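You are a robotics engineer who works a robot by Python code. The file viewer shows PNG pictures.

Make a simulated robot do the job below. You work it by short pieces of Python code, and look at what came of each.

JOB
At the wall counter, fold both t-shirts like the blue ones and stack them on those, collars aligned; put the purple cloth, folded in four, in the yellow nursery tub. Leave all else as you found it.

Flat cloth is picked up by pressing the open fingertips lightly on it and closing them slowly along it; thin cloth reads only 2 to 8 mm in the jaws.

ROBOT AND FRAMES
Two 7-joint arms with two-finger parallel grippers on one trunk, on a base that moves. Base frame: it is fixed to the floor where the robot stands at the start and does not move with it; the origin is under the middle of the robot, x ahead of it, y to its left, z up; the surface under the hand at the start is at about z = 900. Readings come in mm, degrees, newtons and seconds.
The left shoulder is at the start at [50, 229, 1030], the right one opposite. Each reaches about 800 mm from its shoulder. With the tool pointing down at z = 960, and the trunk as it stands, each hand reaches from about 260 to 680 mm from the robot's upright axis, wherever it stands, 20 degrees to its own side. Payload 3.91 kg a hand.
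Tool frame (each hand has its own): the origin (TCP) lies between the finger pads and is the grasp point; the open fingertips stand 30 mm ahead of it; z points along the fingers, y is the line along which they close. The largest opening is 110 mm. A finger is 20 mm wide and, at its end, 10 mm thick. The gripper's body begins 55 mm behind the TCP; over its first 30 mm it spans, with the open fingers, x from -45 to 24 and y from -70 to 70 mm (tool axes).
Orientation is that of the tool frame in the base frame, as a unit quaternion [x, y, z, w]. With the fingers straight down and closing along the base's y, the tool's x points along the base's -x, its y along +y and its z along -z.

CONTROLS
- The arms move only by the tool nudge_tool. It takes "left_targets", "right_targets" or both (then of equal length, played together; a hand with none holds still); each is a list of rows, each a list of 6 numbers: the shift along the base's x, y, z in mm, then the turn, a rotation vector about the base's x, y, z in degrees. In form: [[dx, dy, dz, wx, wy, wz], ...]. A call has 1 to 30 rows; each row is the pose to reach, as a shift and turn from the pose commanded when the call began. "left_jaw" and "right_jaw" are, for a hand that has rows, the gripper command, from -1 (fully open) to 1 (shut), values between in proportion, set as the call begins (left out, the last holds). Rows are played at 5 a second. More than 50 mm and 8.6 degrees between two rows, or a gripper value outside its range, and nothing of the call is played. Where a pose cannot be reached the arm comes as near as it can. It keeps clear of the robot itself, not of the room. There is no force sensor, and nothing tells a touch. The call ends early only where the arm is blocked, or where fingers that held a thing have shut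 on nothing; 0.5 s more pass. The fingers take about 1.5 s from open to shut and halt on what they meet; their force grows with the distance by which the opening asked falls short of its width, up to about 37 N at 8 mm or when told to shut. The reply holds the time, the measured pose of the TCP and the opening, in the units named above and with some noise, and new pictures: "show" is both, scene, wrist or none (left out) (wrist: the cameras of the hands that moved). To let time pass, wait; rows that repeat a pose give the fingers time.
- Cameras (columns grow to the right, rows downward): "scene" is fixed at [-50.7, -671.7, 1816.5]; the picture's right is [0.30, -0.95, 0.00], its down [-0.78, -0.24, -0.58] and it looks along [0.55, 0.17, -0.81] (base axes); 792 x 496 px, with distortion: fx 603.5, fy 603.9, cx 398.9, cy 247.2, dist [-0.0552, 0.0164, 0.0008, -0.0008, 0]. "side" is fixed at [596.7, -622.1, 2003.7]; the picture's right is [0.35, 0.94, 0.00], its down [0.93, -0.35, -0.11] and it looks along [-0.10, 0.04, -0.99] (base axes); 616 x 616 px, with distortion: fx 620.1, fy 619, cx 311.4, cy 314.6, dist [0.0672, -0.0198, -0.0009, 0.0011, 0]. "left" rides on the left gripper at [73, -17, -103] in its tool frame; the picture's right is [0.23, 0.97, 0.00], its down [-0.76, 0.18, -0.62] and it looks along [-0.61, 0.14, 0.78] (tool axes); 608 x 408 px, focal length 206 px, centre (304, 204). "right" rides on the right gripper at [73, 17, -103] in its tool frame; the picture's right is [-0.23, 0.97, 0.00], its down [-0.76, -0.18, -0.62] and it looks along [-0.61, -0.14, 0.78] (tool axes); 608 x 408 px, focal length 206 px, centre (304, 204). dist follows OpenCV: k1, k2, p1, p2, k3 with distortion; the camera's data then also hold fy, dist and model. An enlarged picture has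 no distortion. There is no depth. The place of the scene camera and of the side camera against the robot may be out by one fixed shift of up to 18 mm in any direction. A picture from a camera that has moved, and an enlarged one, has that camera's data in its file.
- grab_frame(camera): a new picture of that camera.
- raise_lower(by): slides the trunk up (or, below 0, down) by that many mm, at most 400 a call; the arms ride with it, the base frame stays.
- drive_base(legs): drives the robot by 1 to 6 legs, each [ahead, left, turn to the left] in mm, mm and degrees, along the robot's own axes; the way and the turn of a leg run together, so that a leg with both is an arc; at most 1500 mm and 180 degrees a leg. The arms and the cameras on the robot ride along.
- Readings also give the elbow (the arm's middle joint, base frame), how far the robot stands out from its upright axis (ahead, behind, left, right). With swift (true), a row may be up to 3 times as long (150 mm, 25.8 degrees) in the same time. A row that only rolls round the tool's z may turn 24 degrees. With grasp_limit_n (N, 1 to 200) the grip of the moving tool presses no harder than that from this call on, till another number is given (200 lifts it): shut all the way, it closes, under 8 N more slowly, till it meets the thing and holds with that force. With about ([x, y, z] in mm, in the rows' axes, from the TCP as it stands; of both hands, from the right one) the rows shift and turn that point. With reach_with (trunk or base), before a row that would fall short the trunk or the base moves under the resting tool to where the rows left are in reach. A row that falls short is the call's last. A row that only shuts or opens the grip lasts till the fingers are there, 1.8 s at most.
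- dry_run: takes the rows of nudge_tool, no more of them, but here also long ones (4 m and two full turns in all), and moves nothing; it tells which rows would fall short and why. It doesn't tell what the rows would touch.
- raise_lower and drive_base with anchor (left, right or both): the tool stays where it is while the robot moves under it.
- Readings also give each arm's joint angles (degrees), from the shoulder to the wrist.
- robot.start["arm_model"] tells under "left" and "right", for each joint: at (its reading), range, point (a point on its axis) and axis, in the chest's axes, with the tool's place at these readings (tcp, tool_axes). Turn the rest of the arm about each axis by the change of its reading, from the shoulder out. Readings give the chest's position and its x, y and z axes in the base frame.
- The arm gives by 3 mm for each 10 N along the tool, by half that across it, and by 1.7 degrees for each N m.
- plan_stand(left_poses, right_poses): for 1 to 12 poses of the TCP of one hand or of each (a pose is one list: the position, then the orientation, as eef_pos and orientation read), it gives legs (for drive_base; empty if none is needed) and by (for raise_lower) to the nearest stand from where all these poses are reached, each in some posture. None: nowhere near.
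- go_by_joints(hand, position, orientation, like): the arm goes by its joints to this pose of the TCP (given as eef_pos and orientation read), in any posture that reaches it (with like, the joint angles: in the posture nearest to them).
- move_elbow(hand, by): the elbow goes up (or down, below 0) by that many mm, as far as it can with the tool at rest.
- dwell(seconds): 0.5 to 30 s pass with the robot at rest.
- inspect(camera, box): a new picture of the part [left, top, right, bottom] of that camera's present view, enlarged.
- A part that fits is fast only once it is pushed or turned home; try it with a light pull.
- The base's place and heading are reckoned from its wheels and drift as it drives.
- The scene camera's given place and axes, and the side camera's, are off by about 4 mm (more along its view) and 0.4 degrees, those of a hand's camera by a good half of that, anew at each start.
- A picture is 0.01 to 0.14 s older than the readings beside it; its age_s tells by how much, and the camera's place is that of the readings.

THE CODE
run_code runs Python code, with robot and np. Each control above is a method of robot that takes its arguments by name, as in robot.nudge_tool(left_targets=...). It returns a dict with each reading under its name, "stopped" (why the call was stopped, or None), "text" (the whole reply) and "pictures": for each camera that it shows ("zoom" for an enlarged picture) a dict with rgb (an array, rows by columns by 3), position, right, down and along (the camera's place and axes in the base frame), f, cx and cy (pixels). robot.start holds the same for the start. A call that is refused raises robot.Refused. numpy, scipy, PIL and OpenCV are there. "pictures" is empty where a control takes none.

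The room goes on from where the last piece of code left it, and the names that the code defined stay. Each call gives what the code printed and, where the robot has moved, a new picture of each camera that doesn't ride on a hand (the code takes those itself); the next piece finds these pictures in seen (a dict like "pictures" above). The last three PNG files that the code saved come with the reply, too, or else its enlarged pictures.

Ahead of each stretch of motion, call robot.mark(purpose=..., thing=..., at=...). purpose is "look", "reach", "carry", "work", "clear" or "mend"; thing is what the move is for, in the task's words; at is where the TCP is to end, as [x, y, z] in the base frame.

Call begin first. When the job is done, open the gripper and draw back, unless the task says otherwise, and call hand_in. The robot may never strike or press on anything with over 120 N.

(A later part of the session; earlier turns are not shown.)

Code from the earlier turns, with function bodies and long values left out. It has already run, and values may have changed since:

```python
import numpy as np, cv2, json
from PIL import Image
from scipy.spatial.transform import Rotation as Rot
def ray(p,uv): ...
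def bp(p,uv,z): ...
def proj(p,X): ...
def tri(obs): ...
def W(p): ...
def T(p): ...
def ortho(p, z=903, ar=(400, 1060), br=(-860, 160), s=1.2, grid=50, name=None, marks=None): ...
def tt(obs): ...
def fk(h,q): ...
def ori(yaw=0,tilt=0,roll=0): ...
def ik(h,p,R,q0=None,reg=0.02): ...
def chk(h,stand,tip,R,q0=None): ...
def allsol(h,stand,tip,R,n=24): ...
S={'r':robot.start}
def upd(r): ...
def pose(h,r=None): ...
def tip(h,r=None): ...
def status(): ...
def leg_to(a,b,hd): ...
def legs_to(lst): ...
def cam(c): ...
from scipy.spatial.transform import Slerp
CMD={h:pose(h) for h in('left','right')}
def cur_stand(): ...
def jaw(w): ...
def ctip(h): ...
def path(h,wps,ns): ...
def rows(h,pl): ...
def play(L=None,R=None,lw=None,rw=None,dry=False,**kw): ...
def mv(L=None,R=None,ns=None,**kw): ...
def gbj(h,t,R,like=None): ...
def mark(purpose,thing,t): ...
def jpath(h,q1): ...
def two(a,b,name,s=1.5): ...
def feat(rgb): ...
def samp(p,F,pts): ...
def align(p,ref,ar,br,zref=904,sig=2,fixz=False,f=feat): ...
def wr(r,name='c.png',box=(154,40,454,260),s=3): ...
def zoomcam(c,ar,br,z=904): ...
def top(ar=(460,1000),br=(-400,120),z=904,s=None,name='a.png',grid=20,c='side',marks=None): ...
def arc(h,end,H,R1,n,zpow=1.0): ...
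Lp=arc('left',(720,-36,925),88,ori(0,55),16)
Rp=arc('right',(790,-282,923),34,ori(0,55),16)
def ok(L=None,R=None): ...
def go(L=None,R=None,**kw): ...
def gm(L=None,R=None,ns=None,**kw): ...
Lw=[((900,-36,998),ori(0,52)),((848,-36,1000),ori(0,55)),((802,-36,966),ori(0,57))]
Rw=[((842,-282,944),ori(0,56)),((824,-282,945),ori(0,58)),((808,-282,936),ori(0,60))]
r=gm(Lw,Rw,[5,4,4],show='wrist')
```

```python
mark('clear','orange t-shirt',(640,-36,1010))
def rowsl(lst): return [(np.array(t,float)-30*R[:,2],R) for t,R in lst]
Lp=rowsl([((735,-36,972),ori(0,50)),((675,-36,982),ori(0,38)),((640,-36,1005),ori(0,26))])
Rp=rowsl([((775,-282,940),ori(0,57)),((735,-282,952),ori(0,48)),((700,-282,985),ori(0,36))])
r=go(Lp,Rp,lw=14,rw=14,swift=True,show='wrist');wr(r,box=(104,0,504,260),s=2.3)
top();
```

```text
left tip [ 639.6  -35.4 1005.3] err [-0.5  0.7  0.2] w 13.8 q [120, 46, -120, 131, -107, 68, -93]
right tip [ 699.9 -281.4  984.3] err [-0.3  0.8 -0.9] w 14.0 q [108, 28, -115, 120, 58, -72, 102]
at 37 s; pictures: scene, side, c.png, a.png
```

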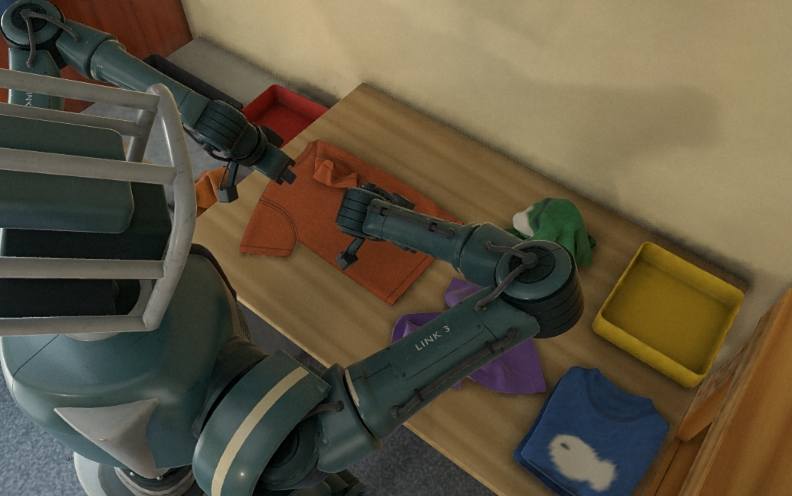

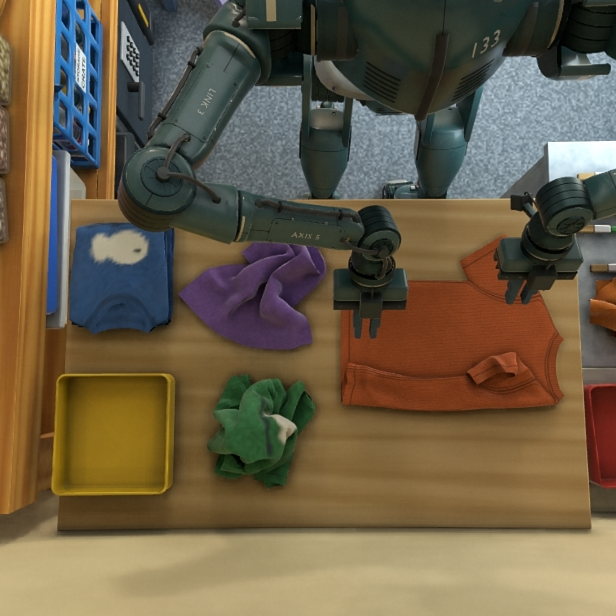

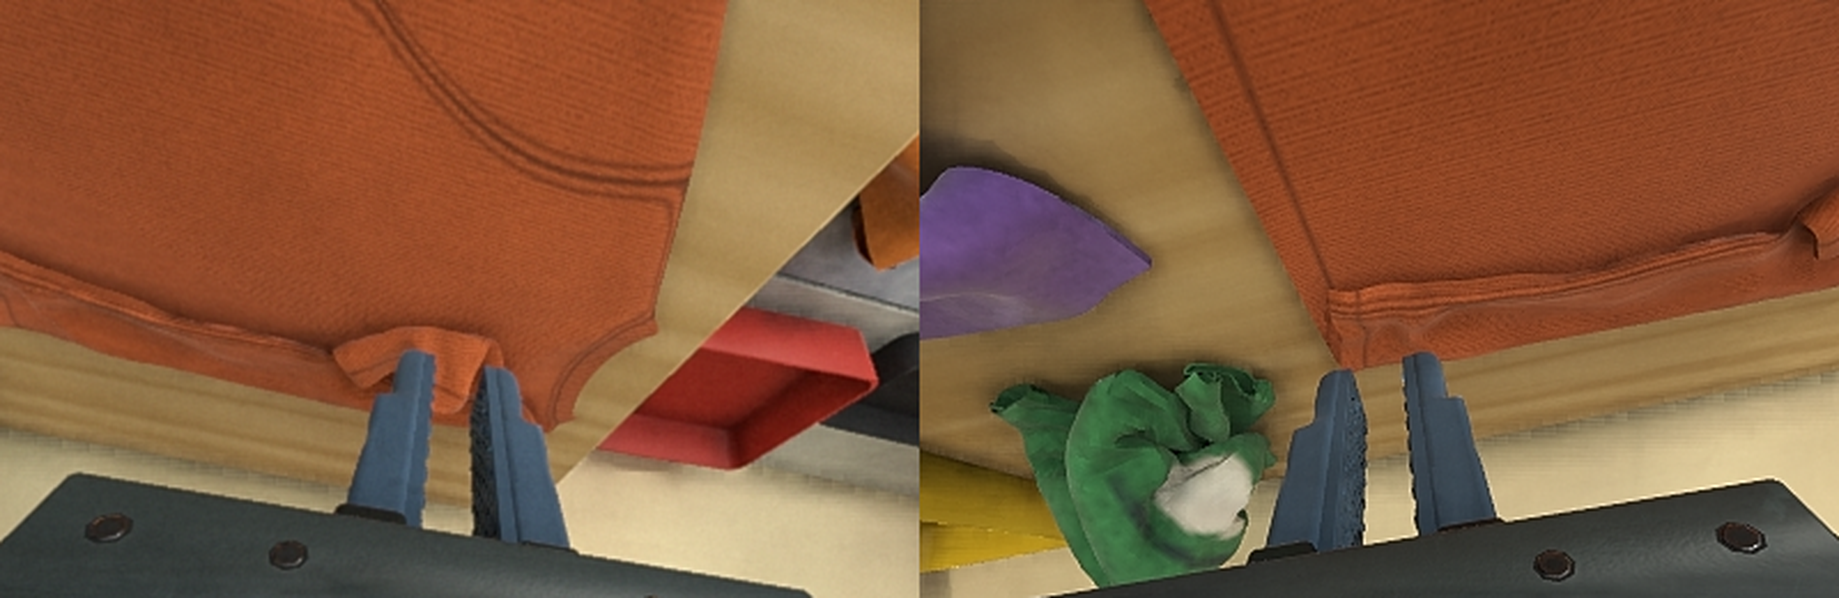

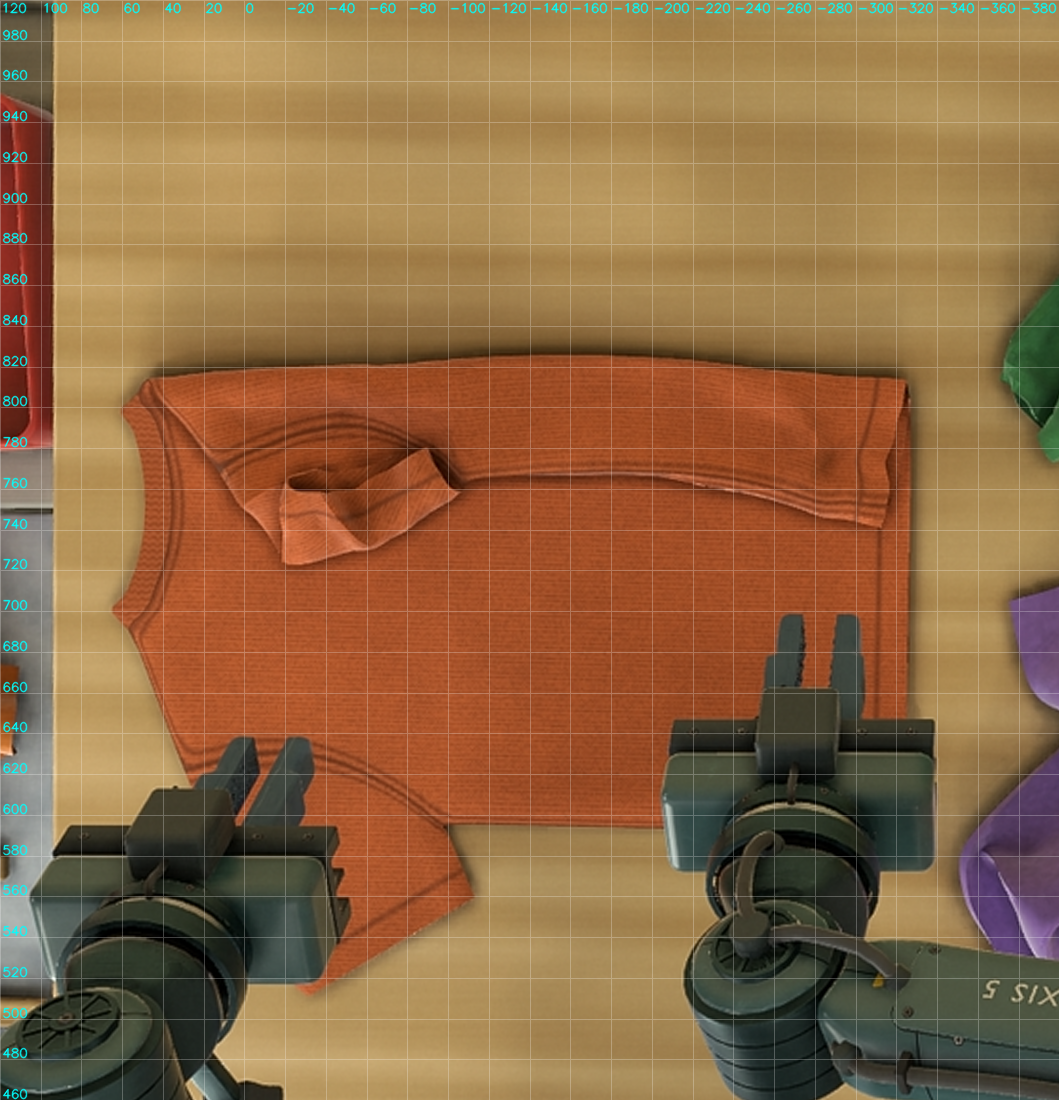

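```python
def zsave(c,ar,br,name,z=915,w=900):
    p=zoomcam(c,ar,br,z);im=Image.fromarray(p['rgb']);im.save(name);return p
zA=zsave('side',(700,830),(-130,30),'a.png');zB=zsave('scene',(700,830),(-130,30),'b.png')
zC=robot.inspect(camera='right',box=[420,70,608,210])['pictures']['zoom'];Image.fromarray(zC['rgb']).save('c.png')
```

```text
at 37 s; pictures: a.png, b.png, c.png
```

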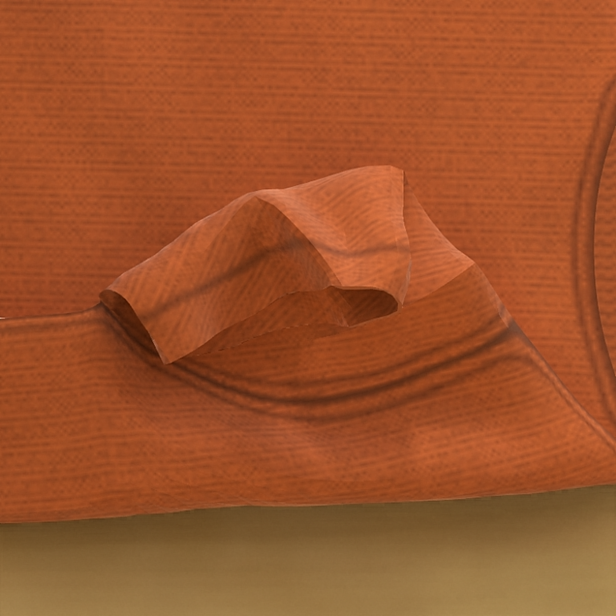

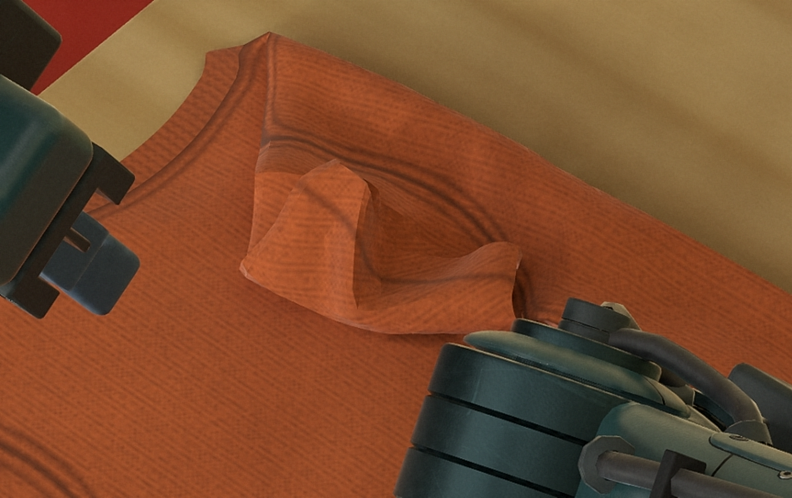

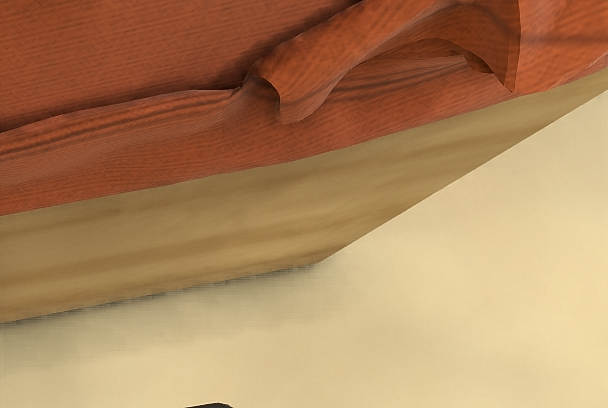

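```python
print(tt([(zA,(166,363)),(zB,(519,246))]),tt([(zA,(330,286)),(zB,(366,182))]),tt([(zA,(402,168)),(zB,(243,270))]),tt([(zA,(512,325)),(zB,(272,141))]))
mark('mend','orange t-shirt',(660,-38,914))
Lw=[((770,-40,975),ori(0,12)),((792,-40,918),ori(0,5)),((740,-38,915),ori(0,5)),((665,-34,913),ori(0,5)),((600,-30,955),ori(35,2)),((528,-26,945),ori(90,0))]
Rw=[((670,-290,990),ori(25,22)),((640,-297,980),ori(50,12)),((622,-301,965),ori(72,5)),((612,-303,950),ori(90,0)),((612,-303,947),None),((612,-303,945),None)]
r=gm(Lw,Rw,[5,4,4,4,5,7],lw=28,rw=28,show='wrist');wr(r,box=(104,0,504,260),s=2.3)
top();
```

```text
(array([779. , -92.7, 929.1]), [2.7, 2.7]) (array([757.2, -50.8, 949.3]), [3.7, 3.7]) (array([724. , -21.1, 918.1]), [1.7, 1.7]) (array([769.2,   6.7, 922.6]), [1.3, 1.3])
left tip [527.1 -25.7 945.7] err [-0.8  0.3  0.7] w 27.8 q [116, 48, -124, 134, -87, 68, -10]
right tip [ 611.9 -302.7  944.6] err [-0.3  0.1 -0.4] w 28.0 q [107, 32, -114, 113, 97, -70, -12]
at 44 s; pictures: scene, side, c.png, a.png
```

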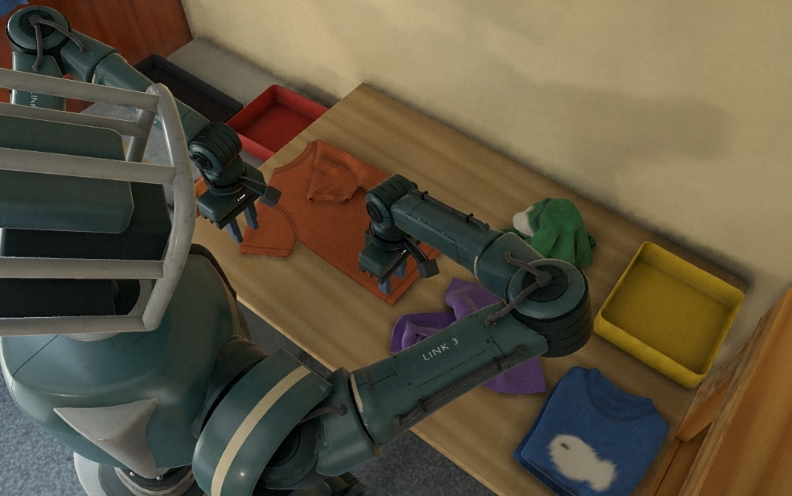

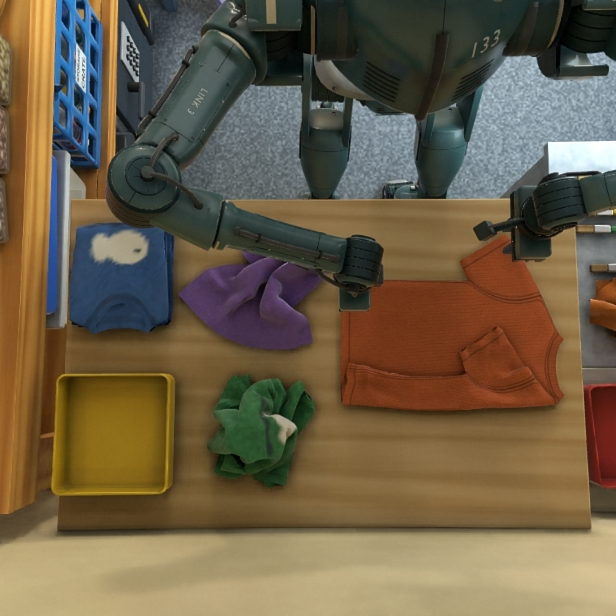

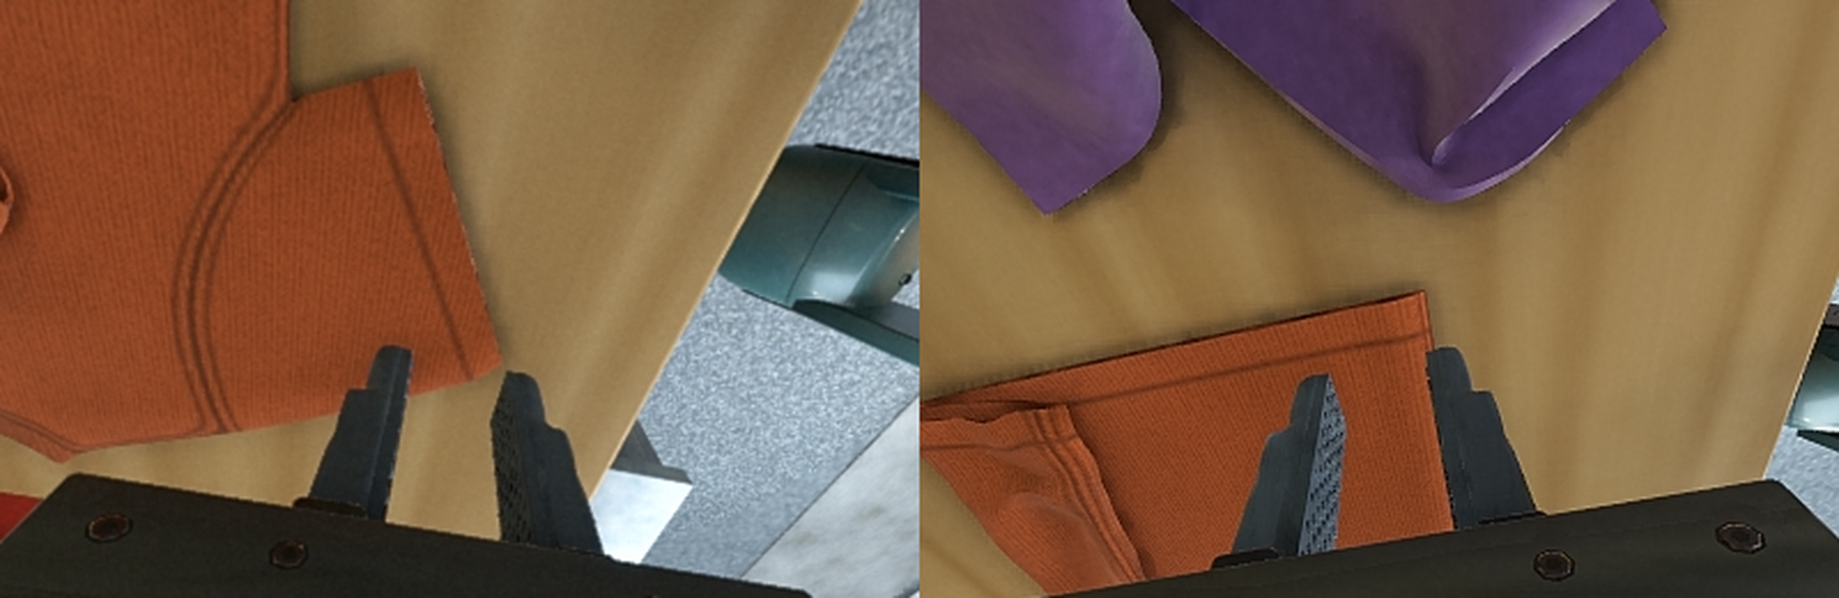

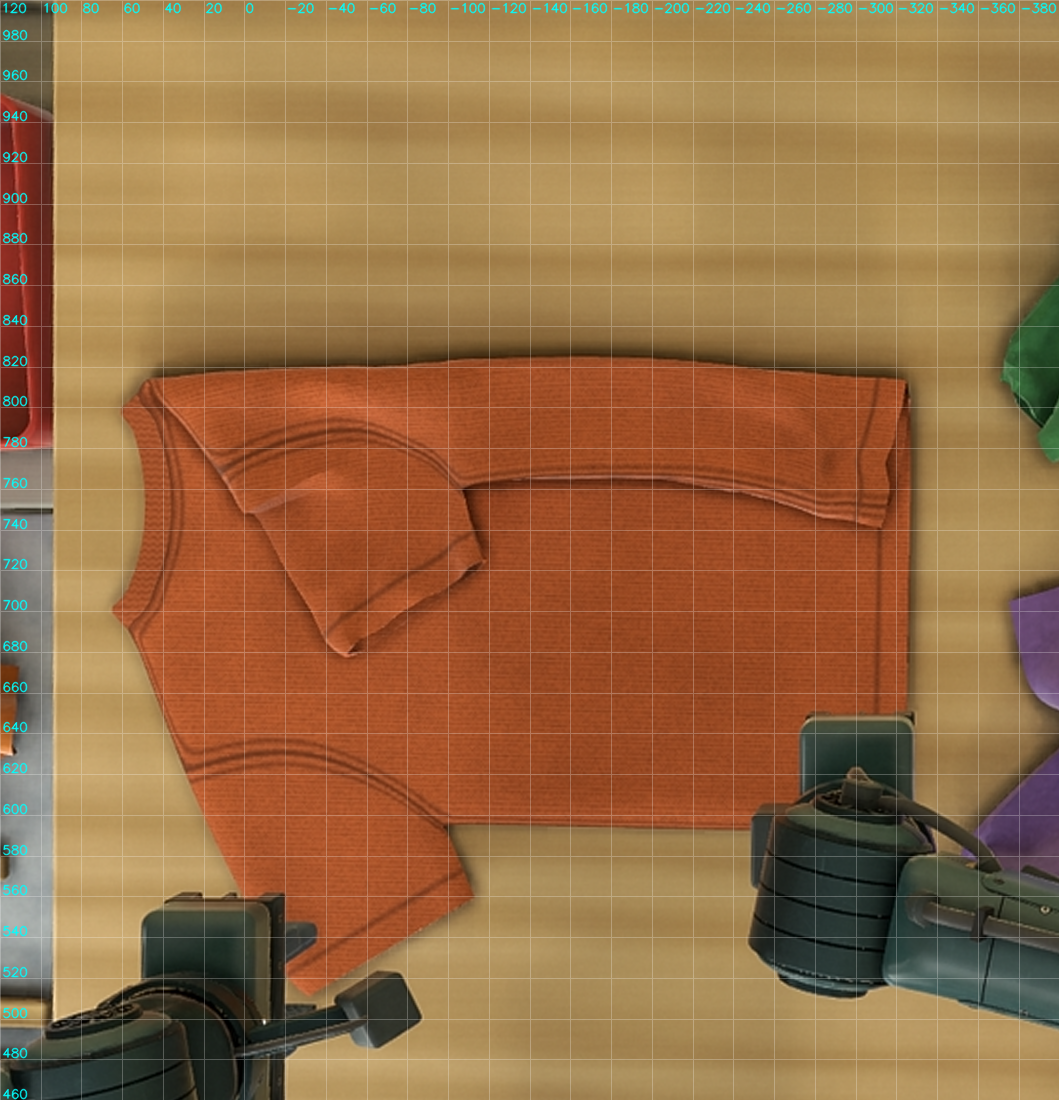

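```python
def handortho(r=None,z=903,half=70,name='b.png',s=5,hands=('left','right')):
    ims=[]
    for h in hands:
        p=(r['pictures'][h] if r and h in r['pictures'] else cam(h));t=ctip(h)
        ar=(int(t[0]/10)*10-half,int(t[0]/10)*10+half);br=(int(t[1]/10)*10-half,int(t[1]/10)*10+half)
        ortho(p,z=z,ar=ar,br=br,s=s,grid=10,name='_t.png',marks=[t]);ims.append(np.array(Image.open('_t.png')))
    import os;os.remove('_t.png')
    Image.fromarray(np.hstack(ims)).save(name)
handortho(r)
```

```text
at 44 s; pictures: b.png
```

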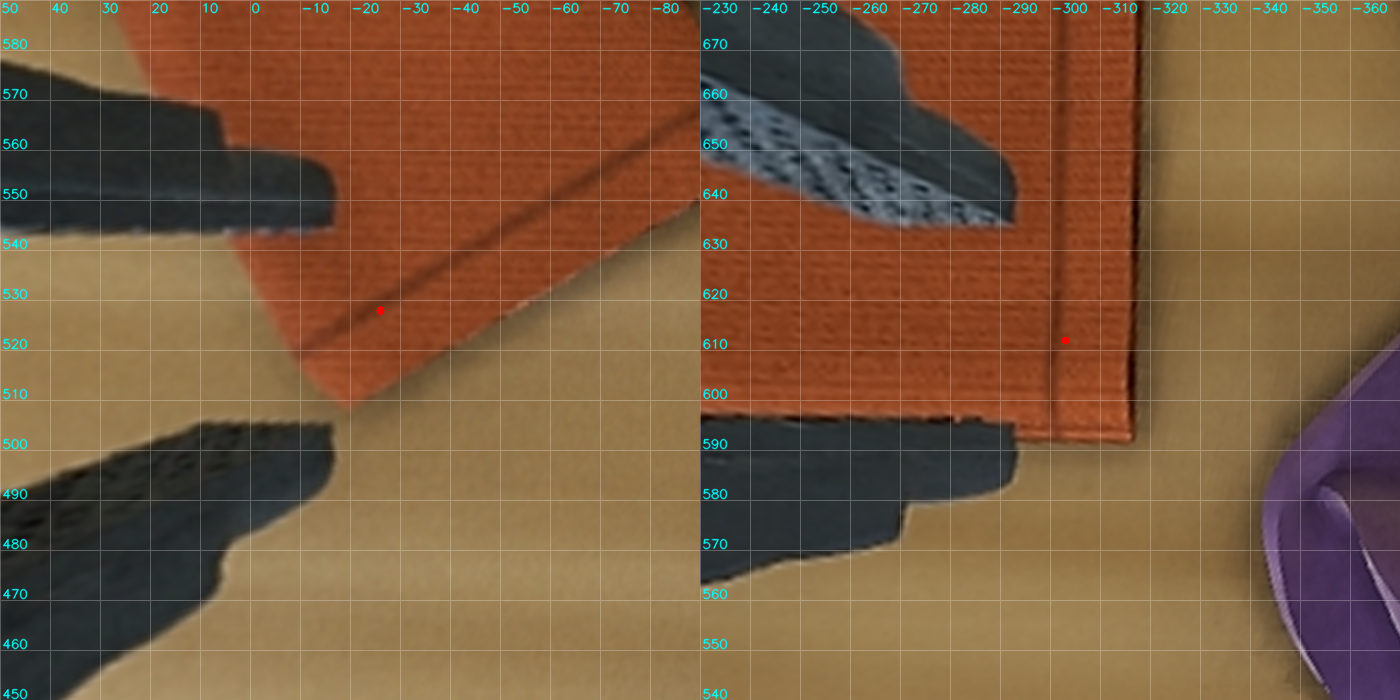

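```python
mark('reach','orange t-shirt',(531,-23,900))
r=gm([((531,-23,910),None),((531,-23,899),None)],[((612,-303,912),None),((612,-303,901.5),None)],[3,2])
```

```text
left tip [530.7 -23.1 901.1] err [-0.2 -0.1  2.1] w 27.6 q [107, 48, -125, 132, -96, 66, -9]
right tip [ 611.3 -302.4  902.2] err [-0.9  0.4  0.7] w 28.0 q [102, 30, -117, 112, 92, -67, -10]
at 45 s; pictures: scene, side
```

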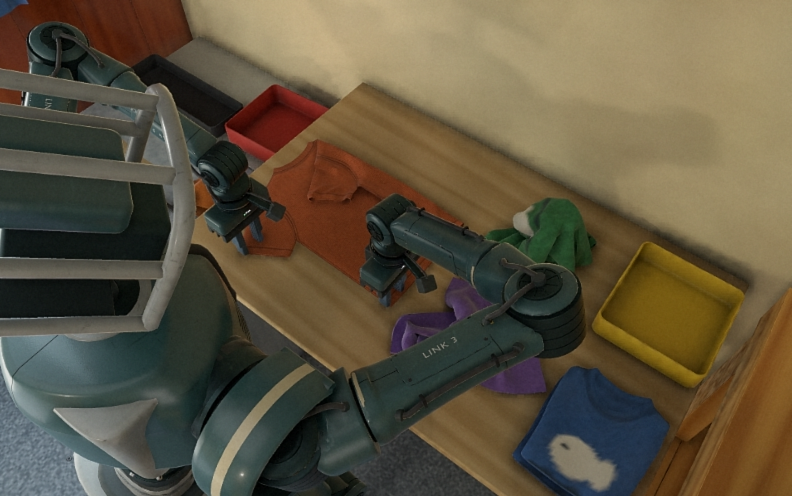

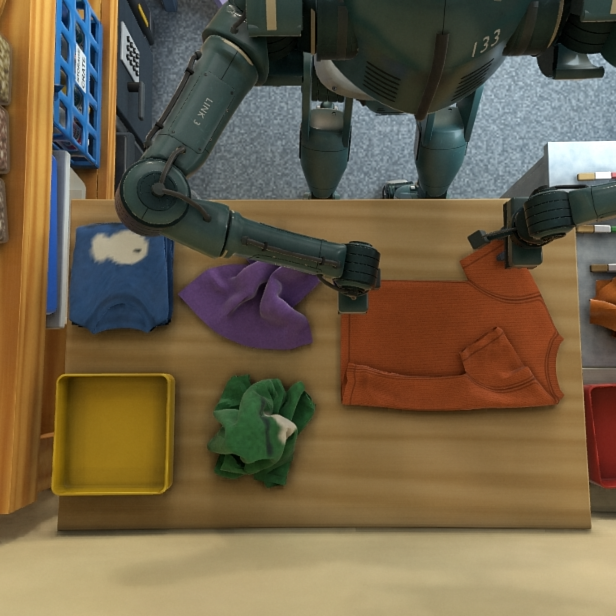

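```python
r=gm([((533,-23,899),None),((539,-23,899),None)],[((614,-303,900.3),None),((620,-303,900.3),None)],[1,4],lw=0,rw=0,grasp_limit_n=35,show='wrist');wr(r)
top();
```

```text
left tip [537.7 -22.6 901.1] err [-1.3  0.5  2.1] w 1.8 q [107, 47, -124, 131, -95, 66, -10]
right tip [ 618.7 -302.2  902.2] err [-1.5  0.7  1.9] w 2.0 q [102, 30, -117, 110, 93, -66, -12]
at 46 s; pictures: scene, side, c.png, a.png
```

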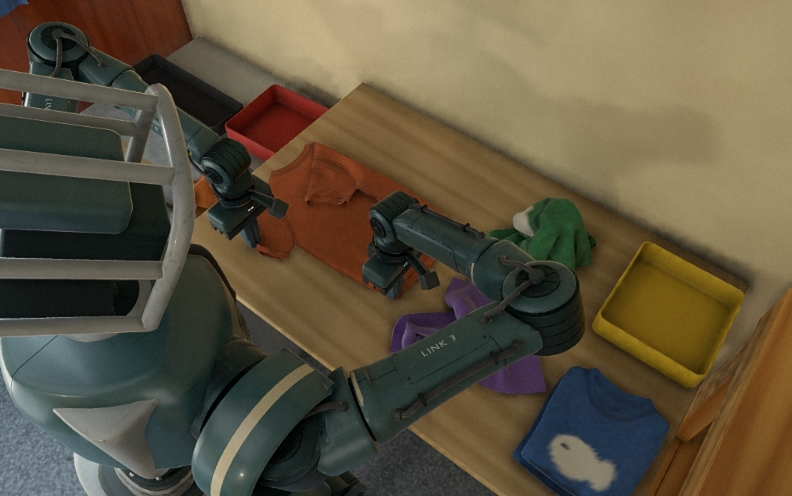

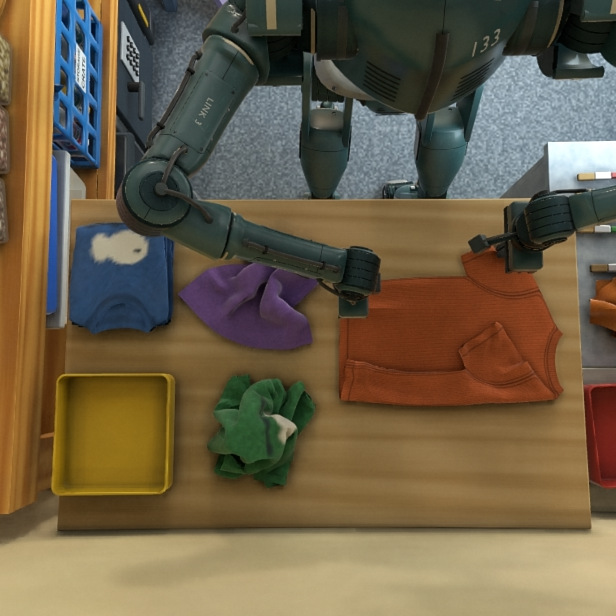

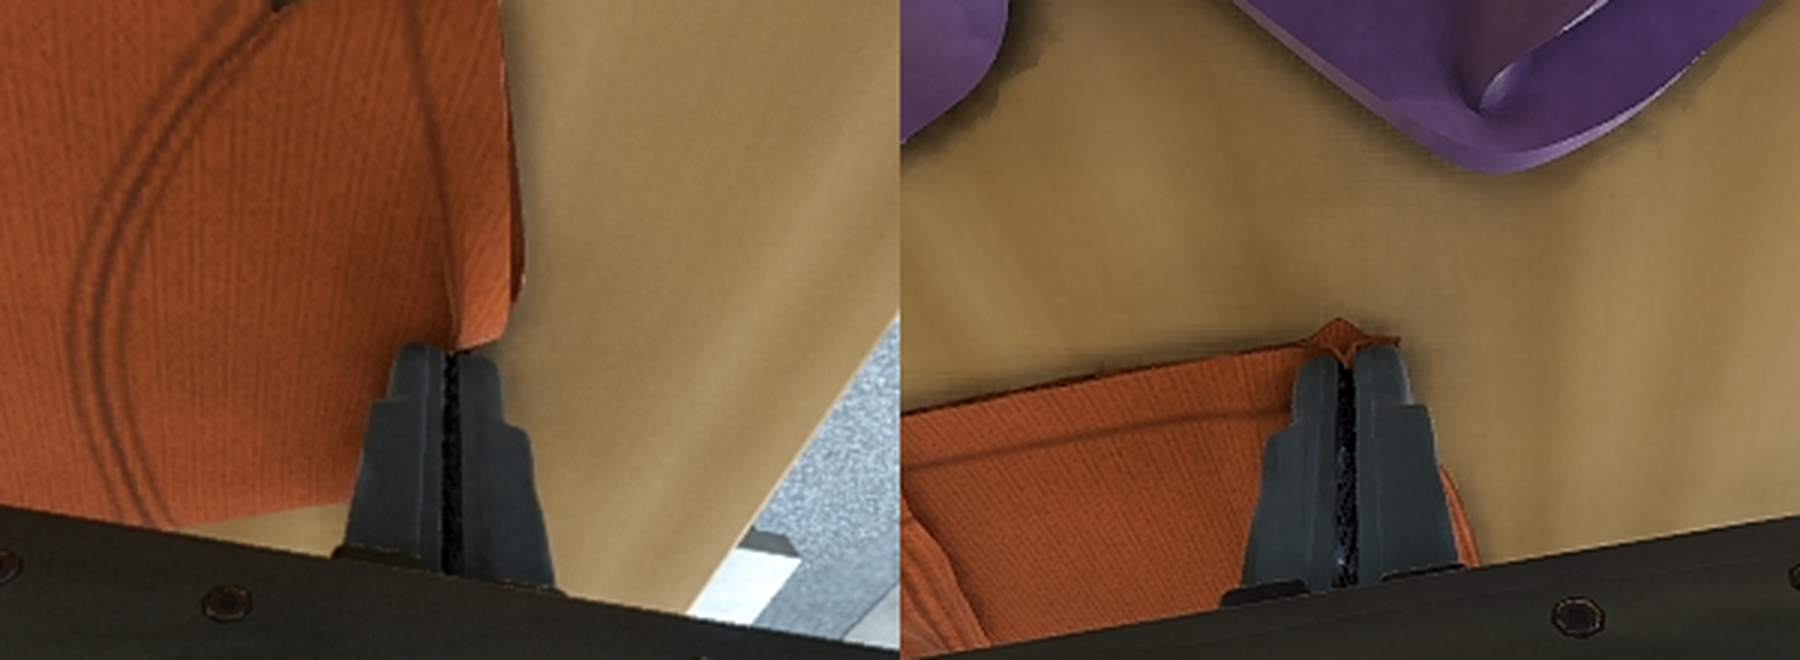

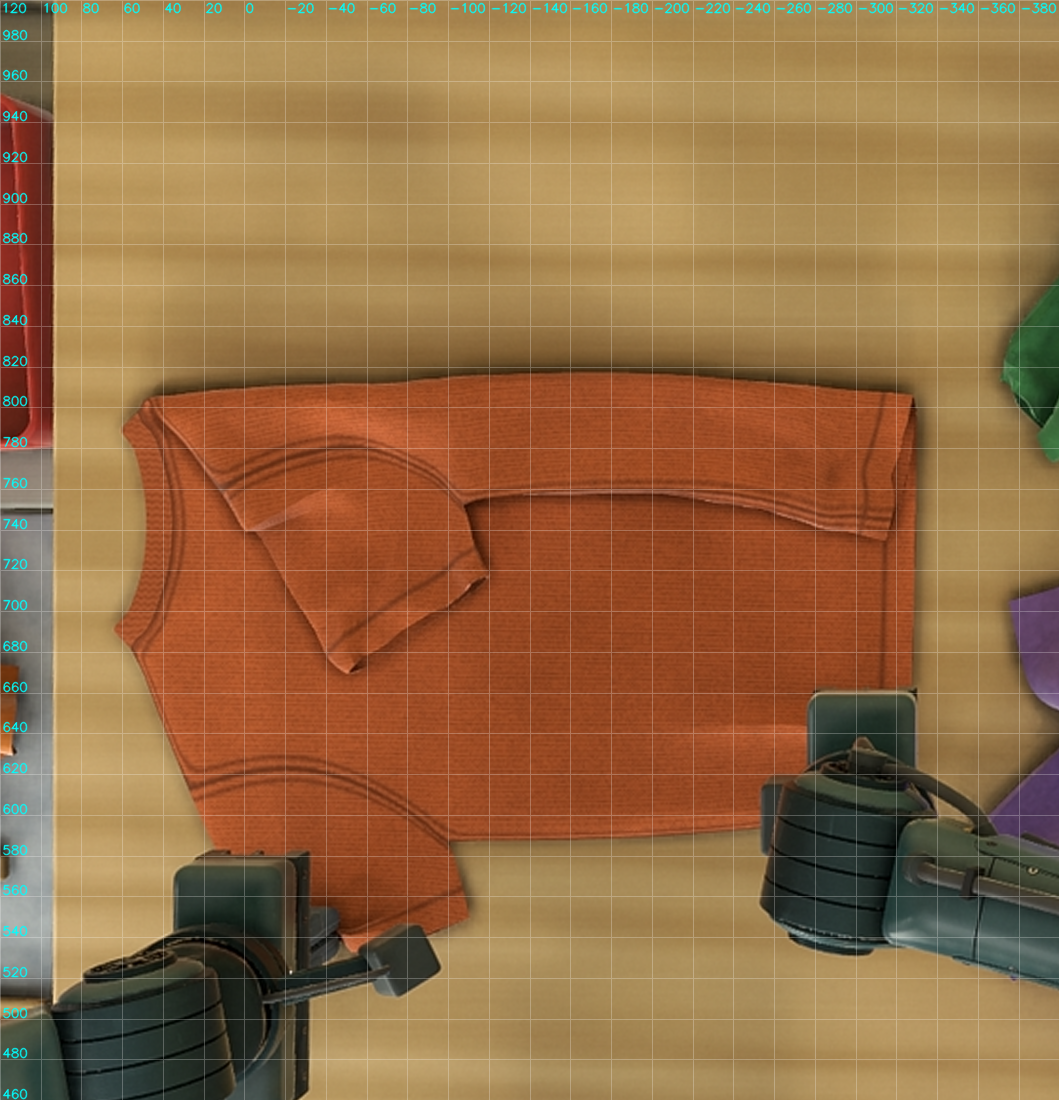

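```python
mark('work','orange t-shirt',(750,-25,924))
def tl(deg): return Rot.from_euler('y',-deg,degrees=True).as_matrix()   # + : fingers swing toward +a
Lp=arc('left',(750,-26,926),82,tl(-22)@ori(90,0),15);Rp=arc('right',(684,-303,920),22,tl(-25)@ori(90,0),15)
r=go(Lp,Rp,grasp_limit_n=200,show='wrist');wr(r,box=(104,0,504,260),s=2.3)
top();
```

```text
left tip [749.6 -26.2 926.2] err [-0.5 -0.2  0.2] w 1.8 q [93, 15, -113, 46, -62, 96, -63]
right tip [ 683.2 -302.5  920.1] err [-0.9  0.4  0.1] w 2.0 q [93, 18, -109, 67, 118, -91, -44]
at 51 s; pictures: scene, side, c.png, a.png
```

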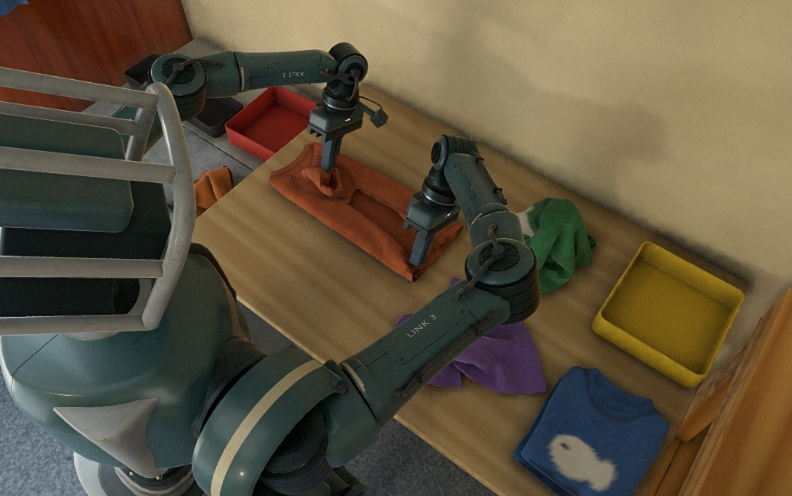

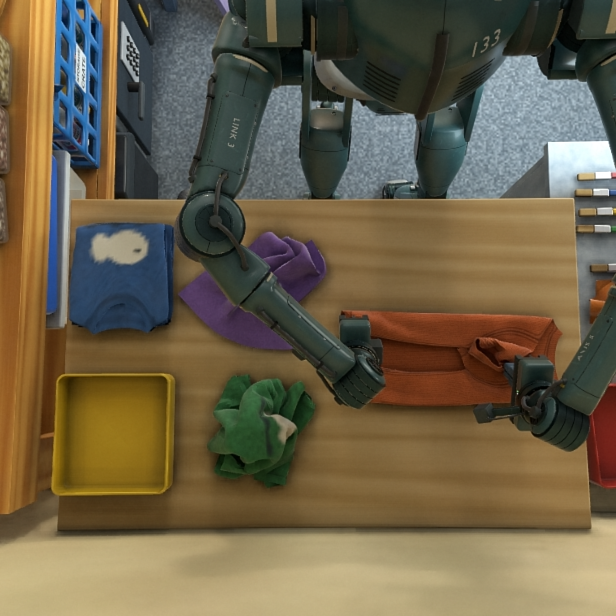

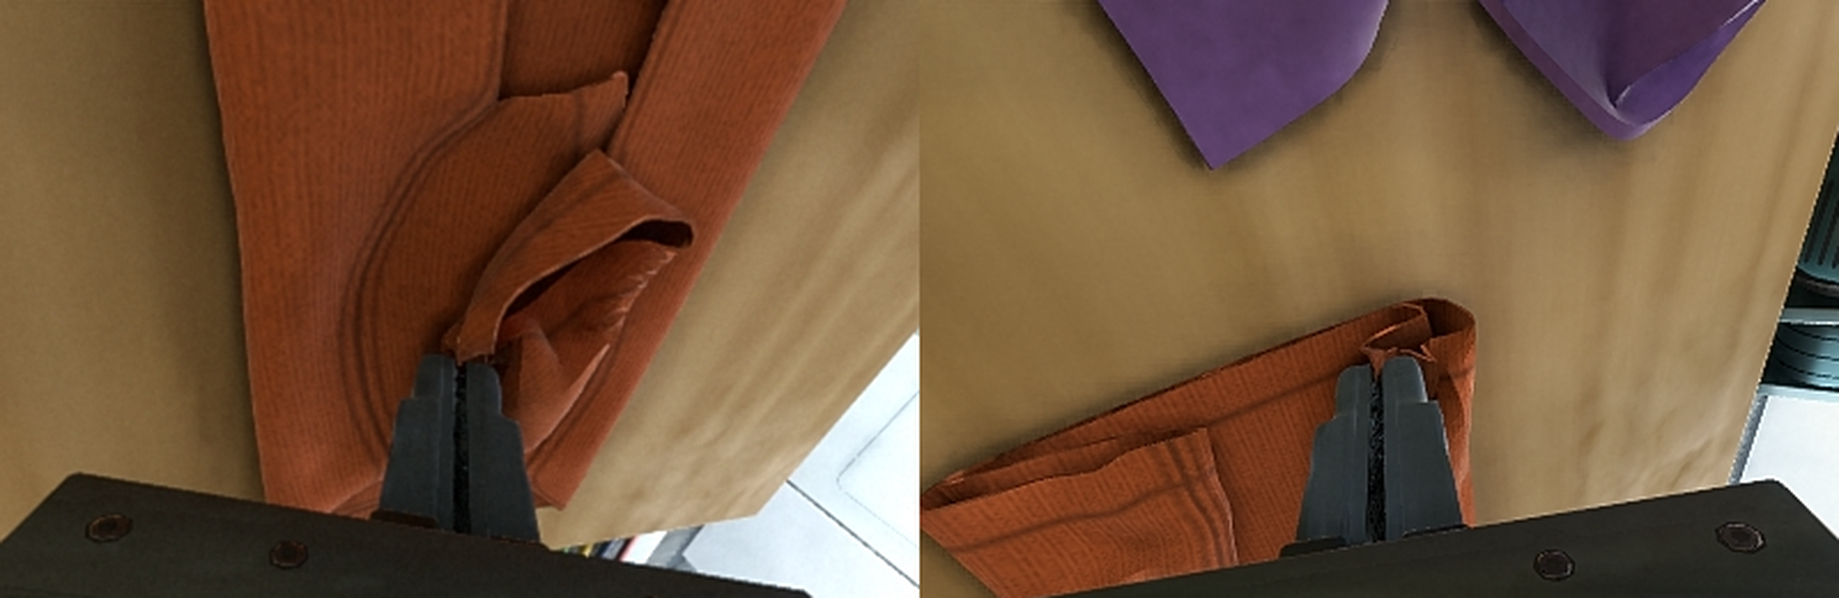

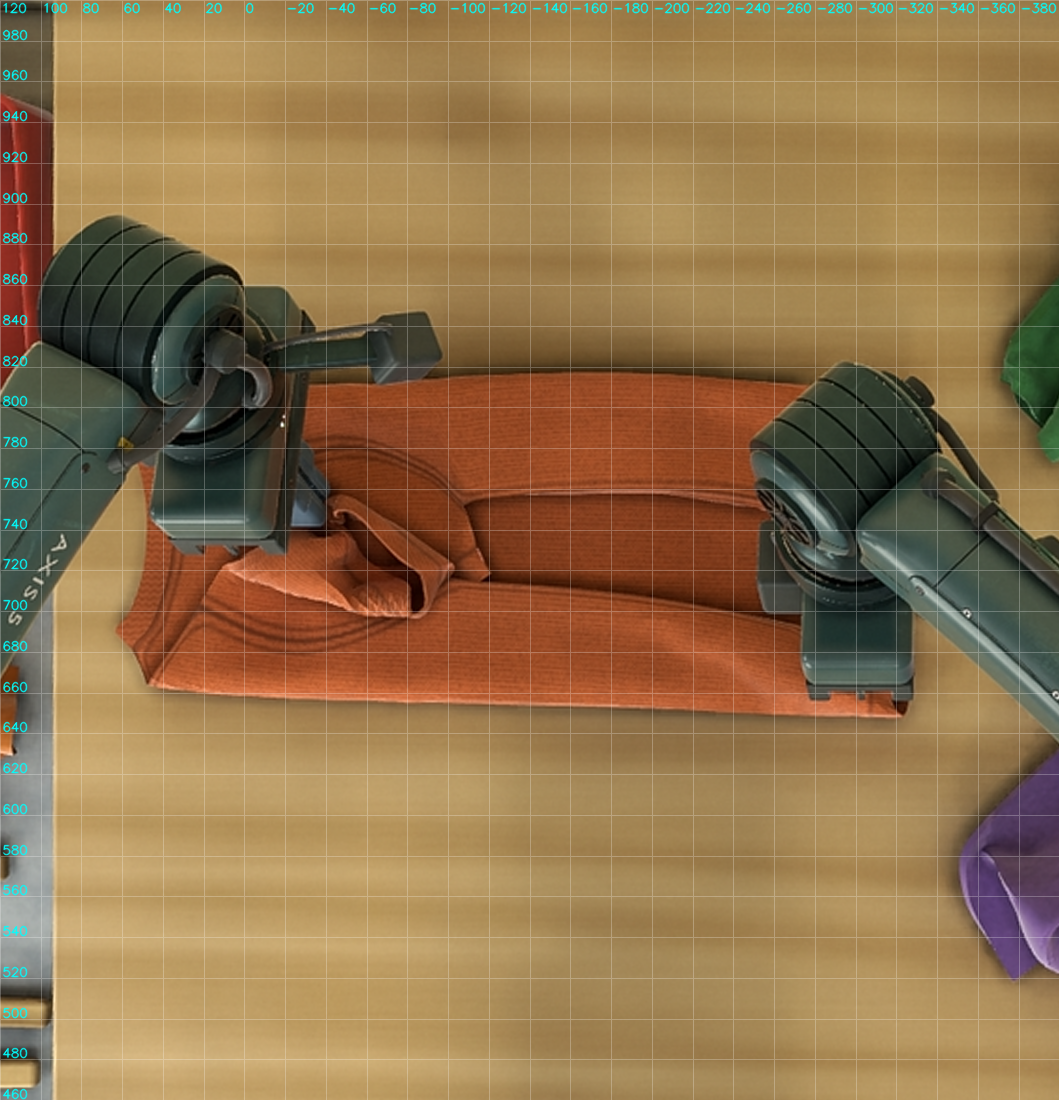

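```python
mark('clear','orange t-shirt',(830,-40,970))
Lw=[((756,-27,923),tl(-17)@ori(90,0)),((812,-42,921),tl(0)@ori(90,0)),((835,-45,975),tl(10)@ori(90,0))]
Rw=[((688,-303,918),tl(-20)@ori(90,0)),((735,-303,917),tl(-3)@ori(90,0)),((750,-303,975),tl(0)@ori(80,0))]
r=gm(Lw,Rw,[1,3,3],lw=16,rw=16,show='wrist');wr(r,box=(104,0,504,260),s=2.3)
top();
```

```text
left tip [834.4 -44.5 974.9] err [-0.6  0.5 -0.1] w 15.8 q [103, 20, -116, 64, -76, 70, -51]
right tip [ 749.8 -302.5  974.8] err [-0.3  0.5 -0.2] w 16.0 q [104, 21, -112, 78, 107, -77, -27]
at 52 s; pictures: scene, side, c.png, a.png
```

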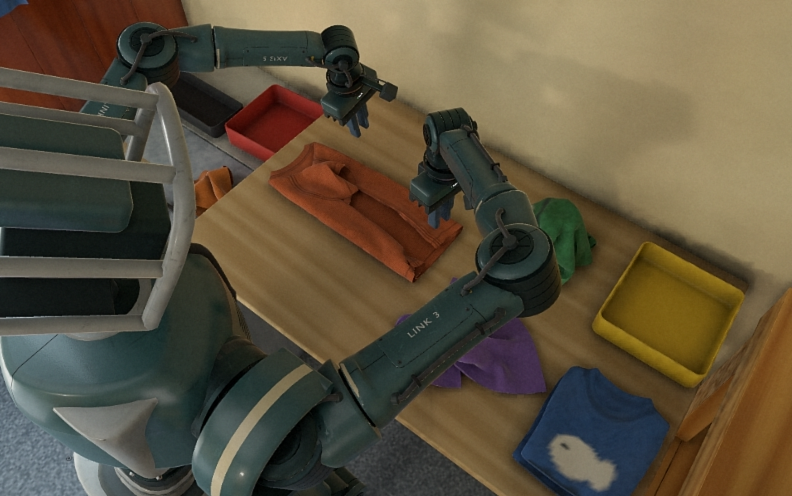

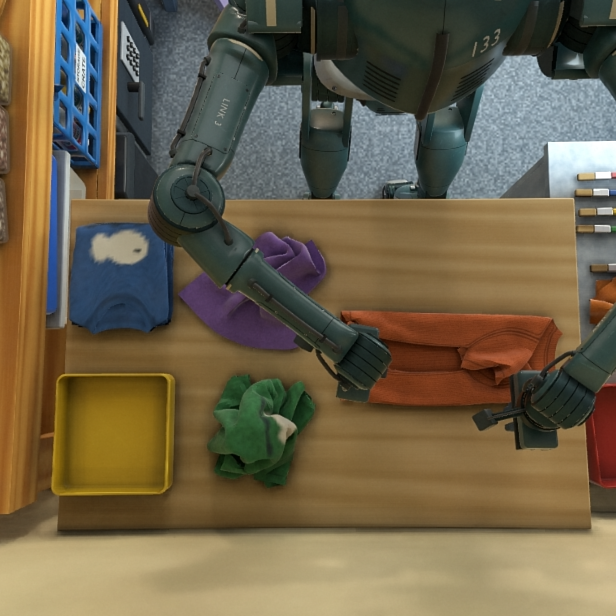

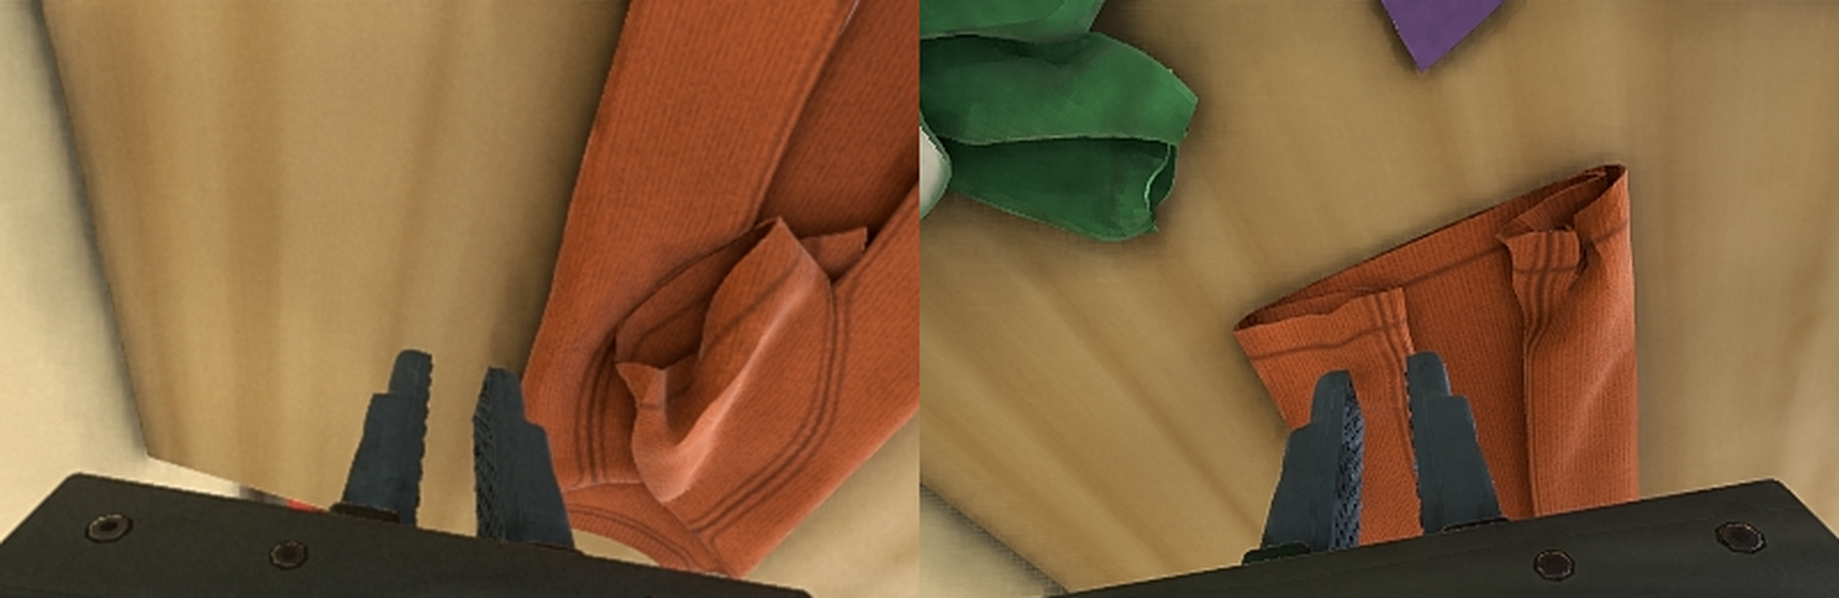

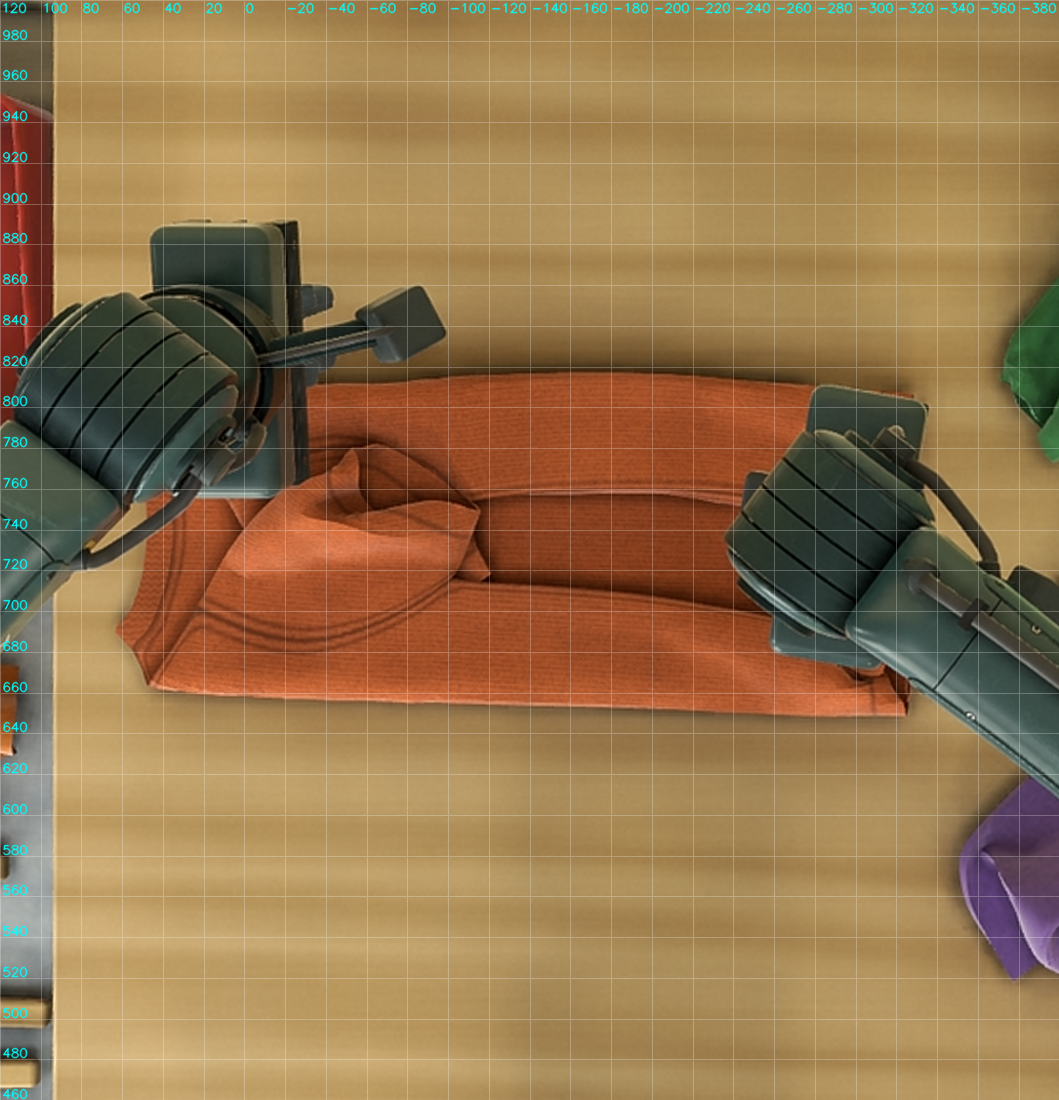

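```python
def rl(deg): return Rot.from_euler('x',deg,degrees=True).as_matrix()   # + : fingers swing toward +b
def seqchk(h,stand,seq,q=None):
    q=np.array(S['r'][h+'_joint angles']) if q is None else q
    for t,R in seq:
        q,e,mg,el=chk(h,stand,t,R,q);print(' ',h,np.round(t),q.round().astype(int).tolist(),'err',round(e,1),'mg',round(mg),'el',el.round())
    return q
st=cur_stand()
seqchk('left',st,[((800,-200,980),tl(12)@ori(140)),((790,-294,903),tl(17)@ori(180)),((790,-120,1060),tl(15)@ori(180)),((790,45,930),rl(-10)@tl(10)@ori(180)),((790,-125,905),rl(20)@tl(15)@ori(180))])
seqchk('right',st,[((700,-300,980),tl(12)@ori(40)),((672,-294,903),tl(20)@ori(0)),((672,-120,1060),tl(20)@ori(0)),((672,45,930),rl(0)@tl(20)@ori(0)),((672,-125,905),rl(20)@tl(20)@ori(0))]);
```

```text
left [ 800 -200  980] [96, 5, -100, 63, -91, 78, 17] err 0.0 mg 28 el [ 570.   36. 1220.]
  left [ 790 -294  903] [83, -10, -95, 51, -108, 74, 63] err 0.0 mg 13 el [ 561.  -45. 1153.]
  left [ 790 -120 1060] [106, 20, -100, 78, -87, 81, 57] err 0.0 mg 34 el [ 547.  116. 1270.]
  left [790  45 930] [85, 45, -91, 79, -90, 71, 34] err 0.0 mg 44 el [ 492.  231. 1171.]
  left [ 790 -125  905] [90, 6, -107, 68, -107, 84, 62] err 0.0 mg 29 el [ 571.   43. 1184.]
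  right [ 700 -300  980] [99, 31, -101, 103, 85, -79, 33] err 0.0 mg 36 el [ 539. -575. 1233.]
  right [ 672 -294  903] [84, 33, -99, 113, 60, -79, 86] err 0.0 mg 31 el [ 536. -584. 1161.]
  right [ 672 -120 1060] [111, 1, -99, 89, 91, -82, 89] err 0.0 mg 24 el [ 557. -416. 1298.]
  right [672  45 930] [81, -23, -90, 60, 61, -83, 85] err 34.6 mg 0 el [ 538. -291. 1146.]
  right [ 672 -125  905] [73, 15, -88, 101, 53, -71, 93] err 0.0 mg 38 el [ 557. -494. 1101.]
at 52 s; pictures: none, as the robot has not moved
```

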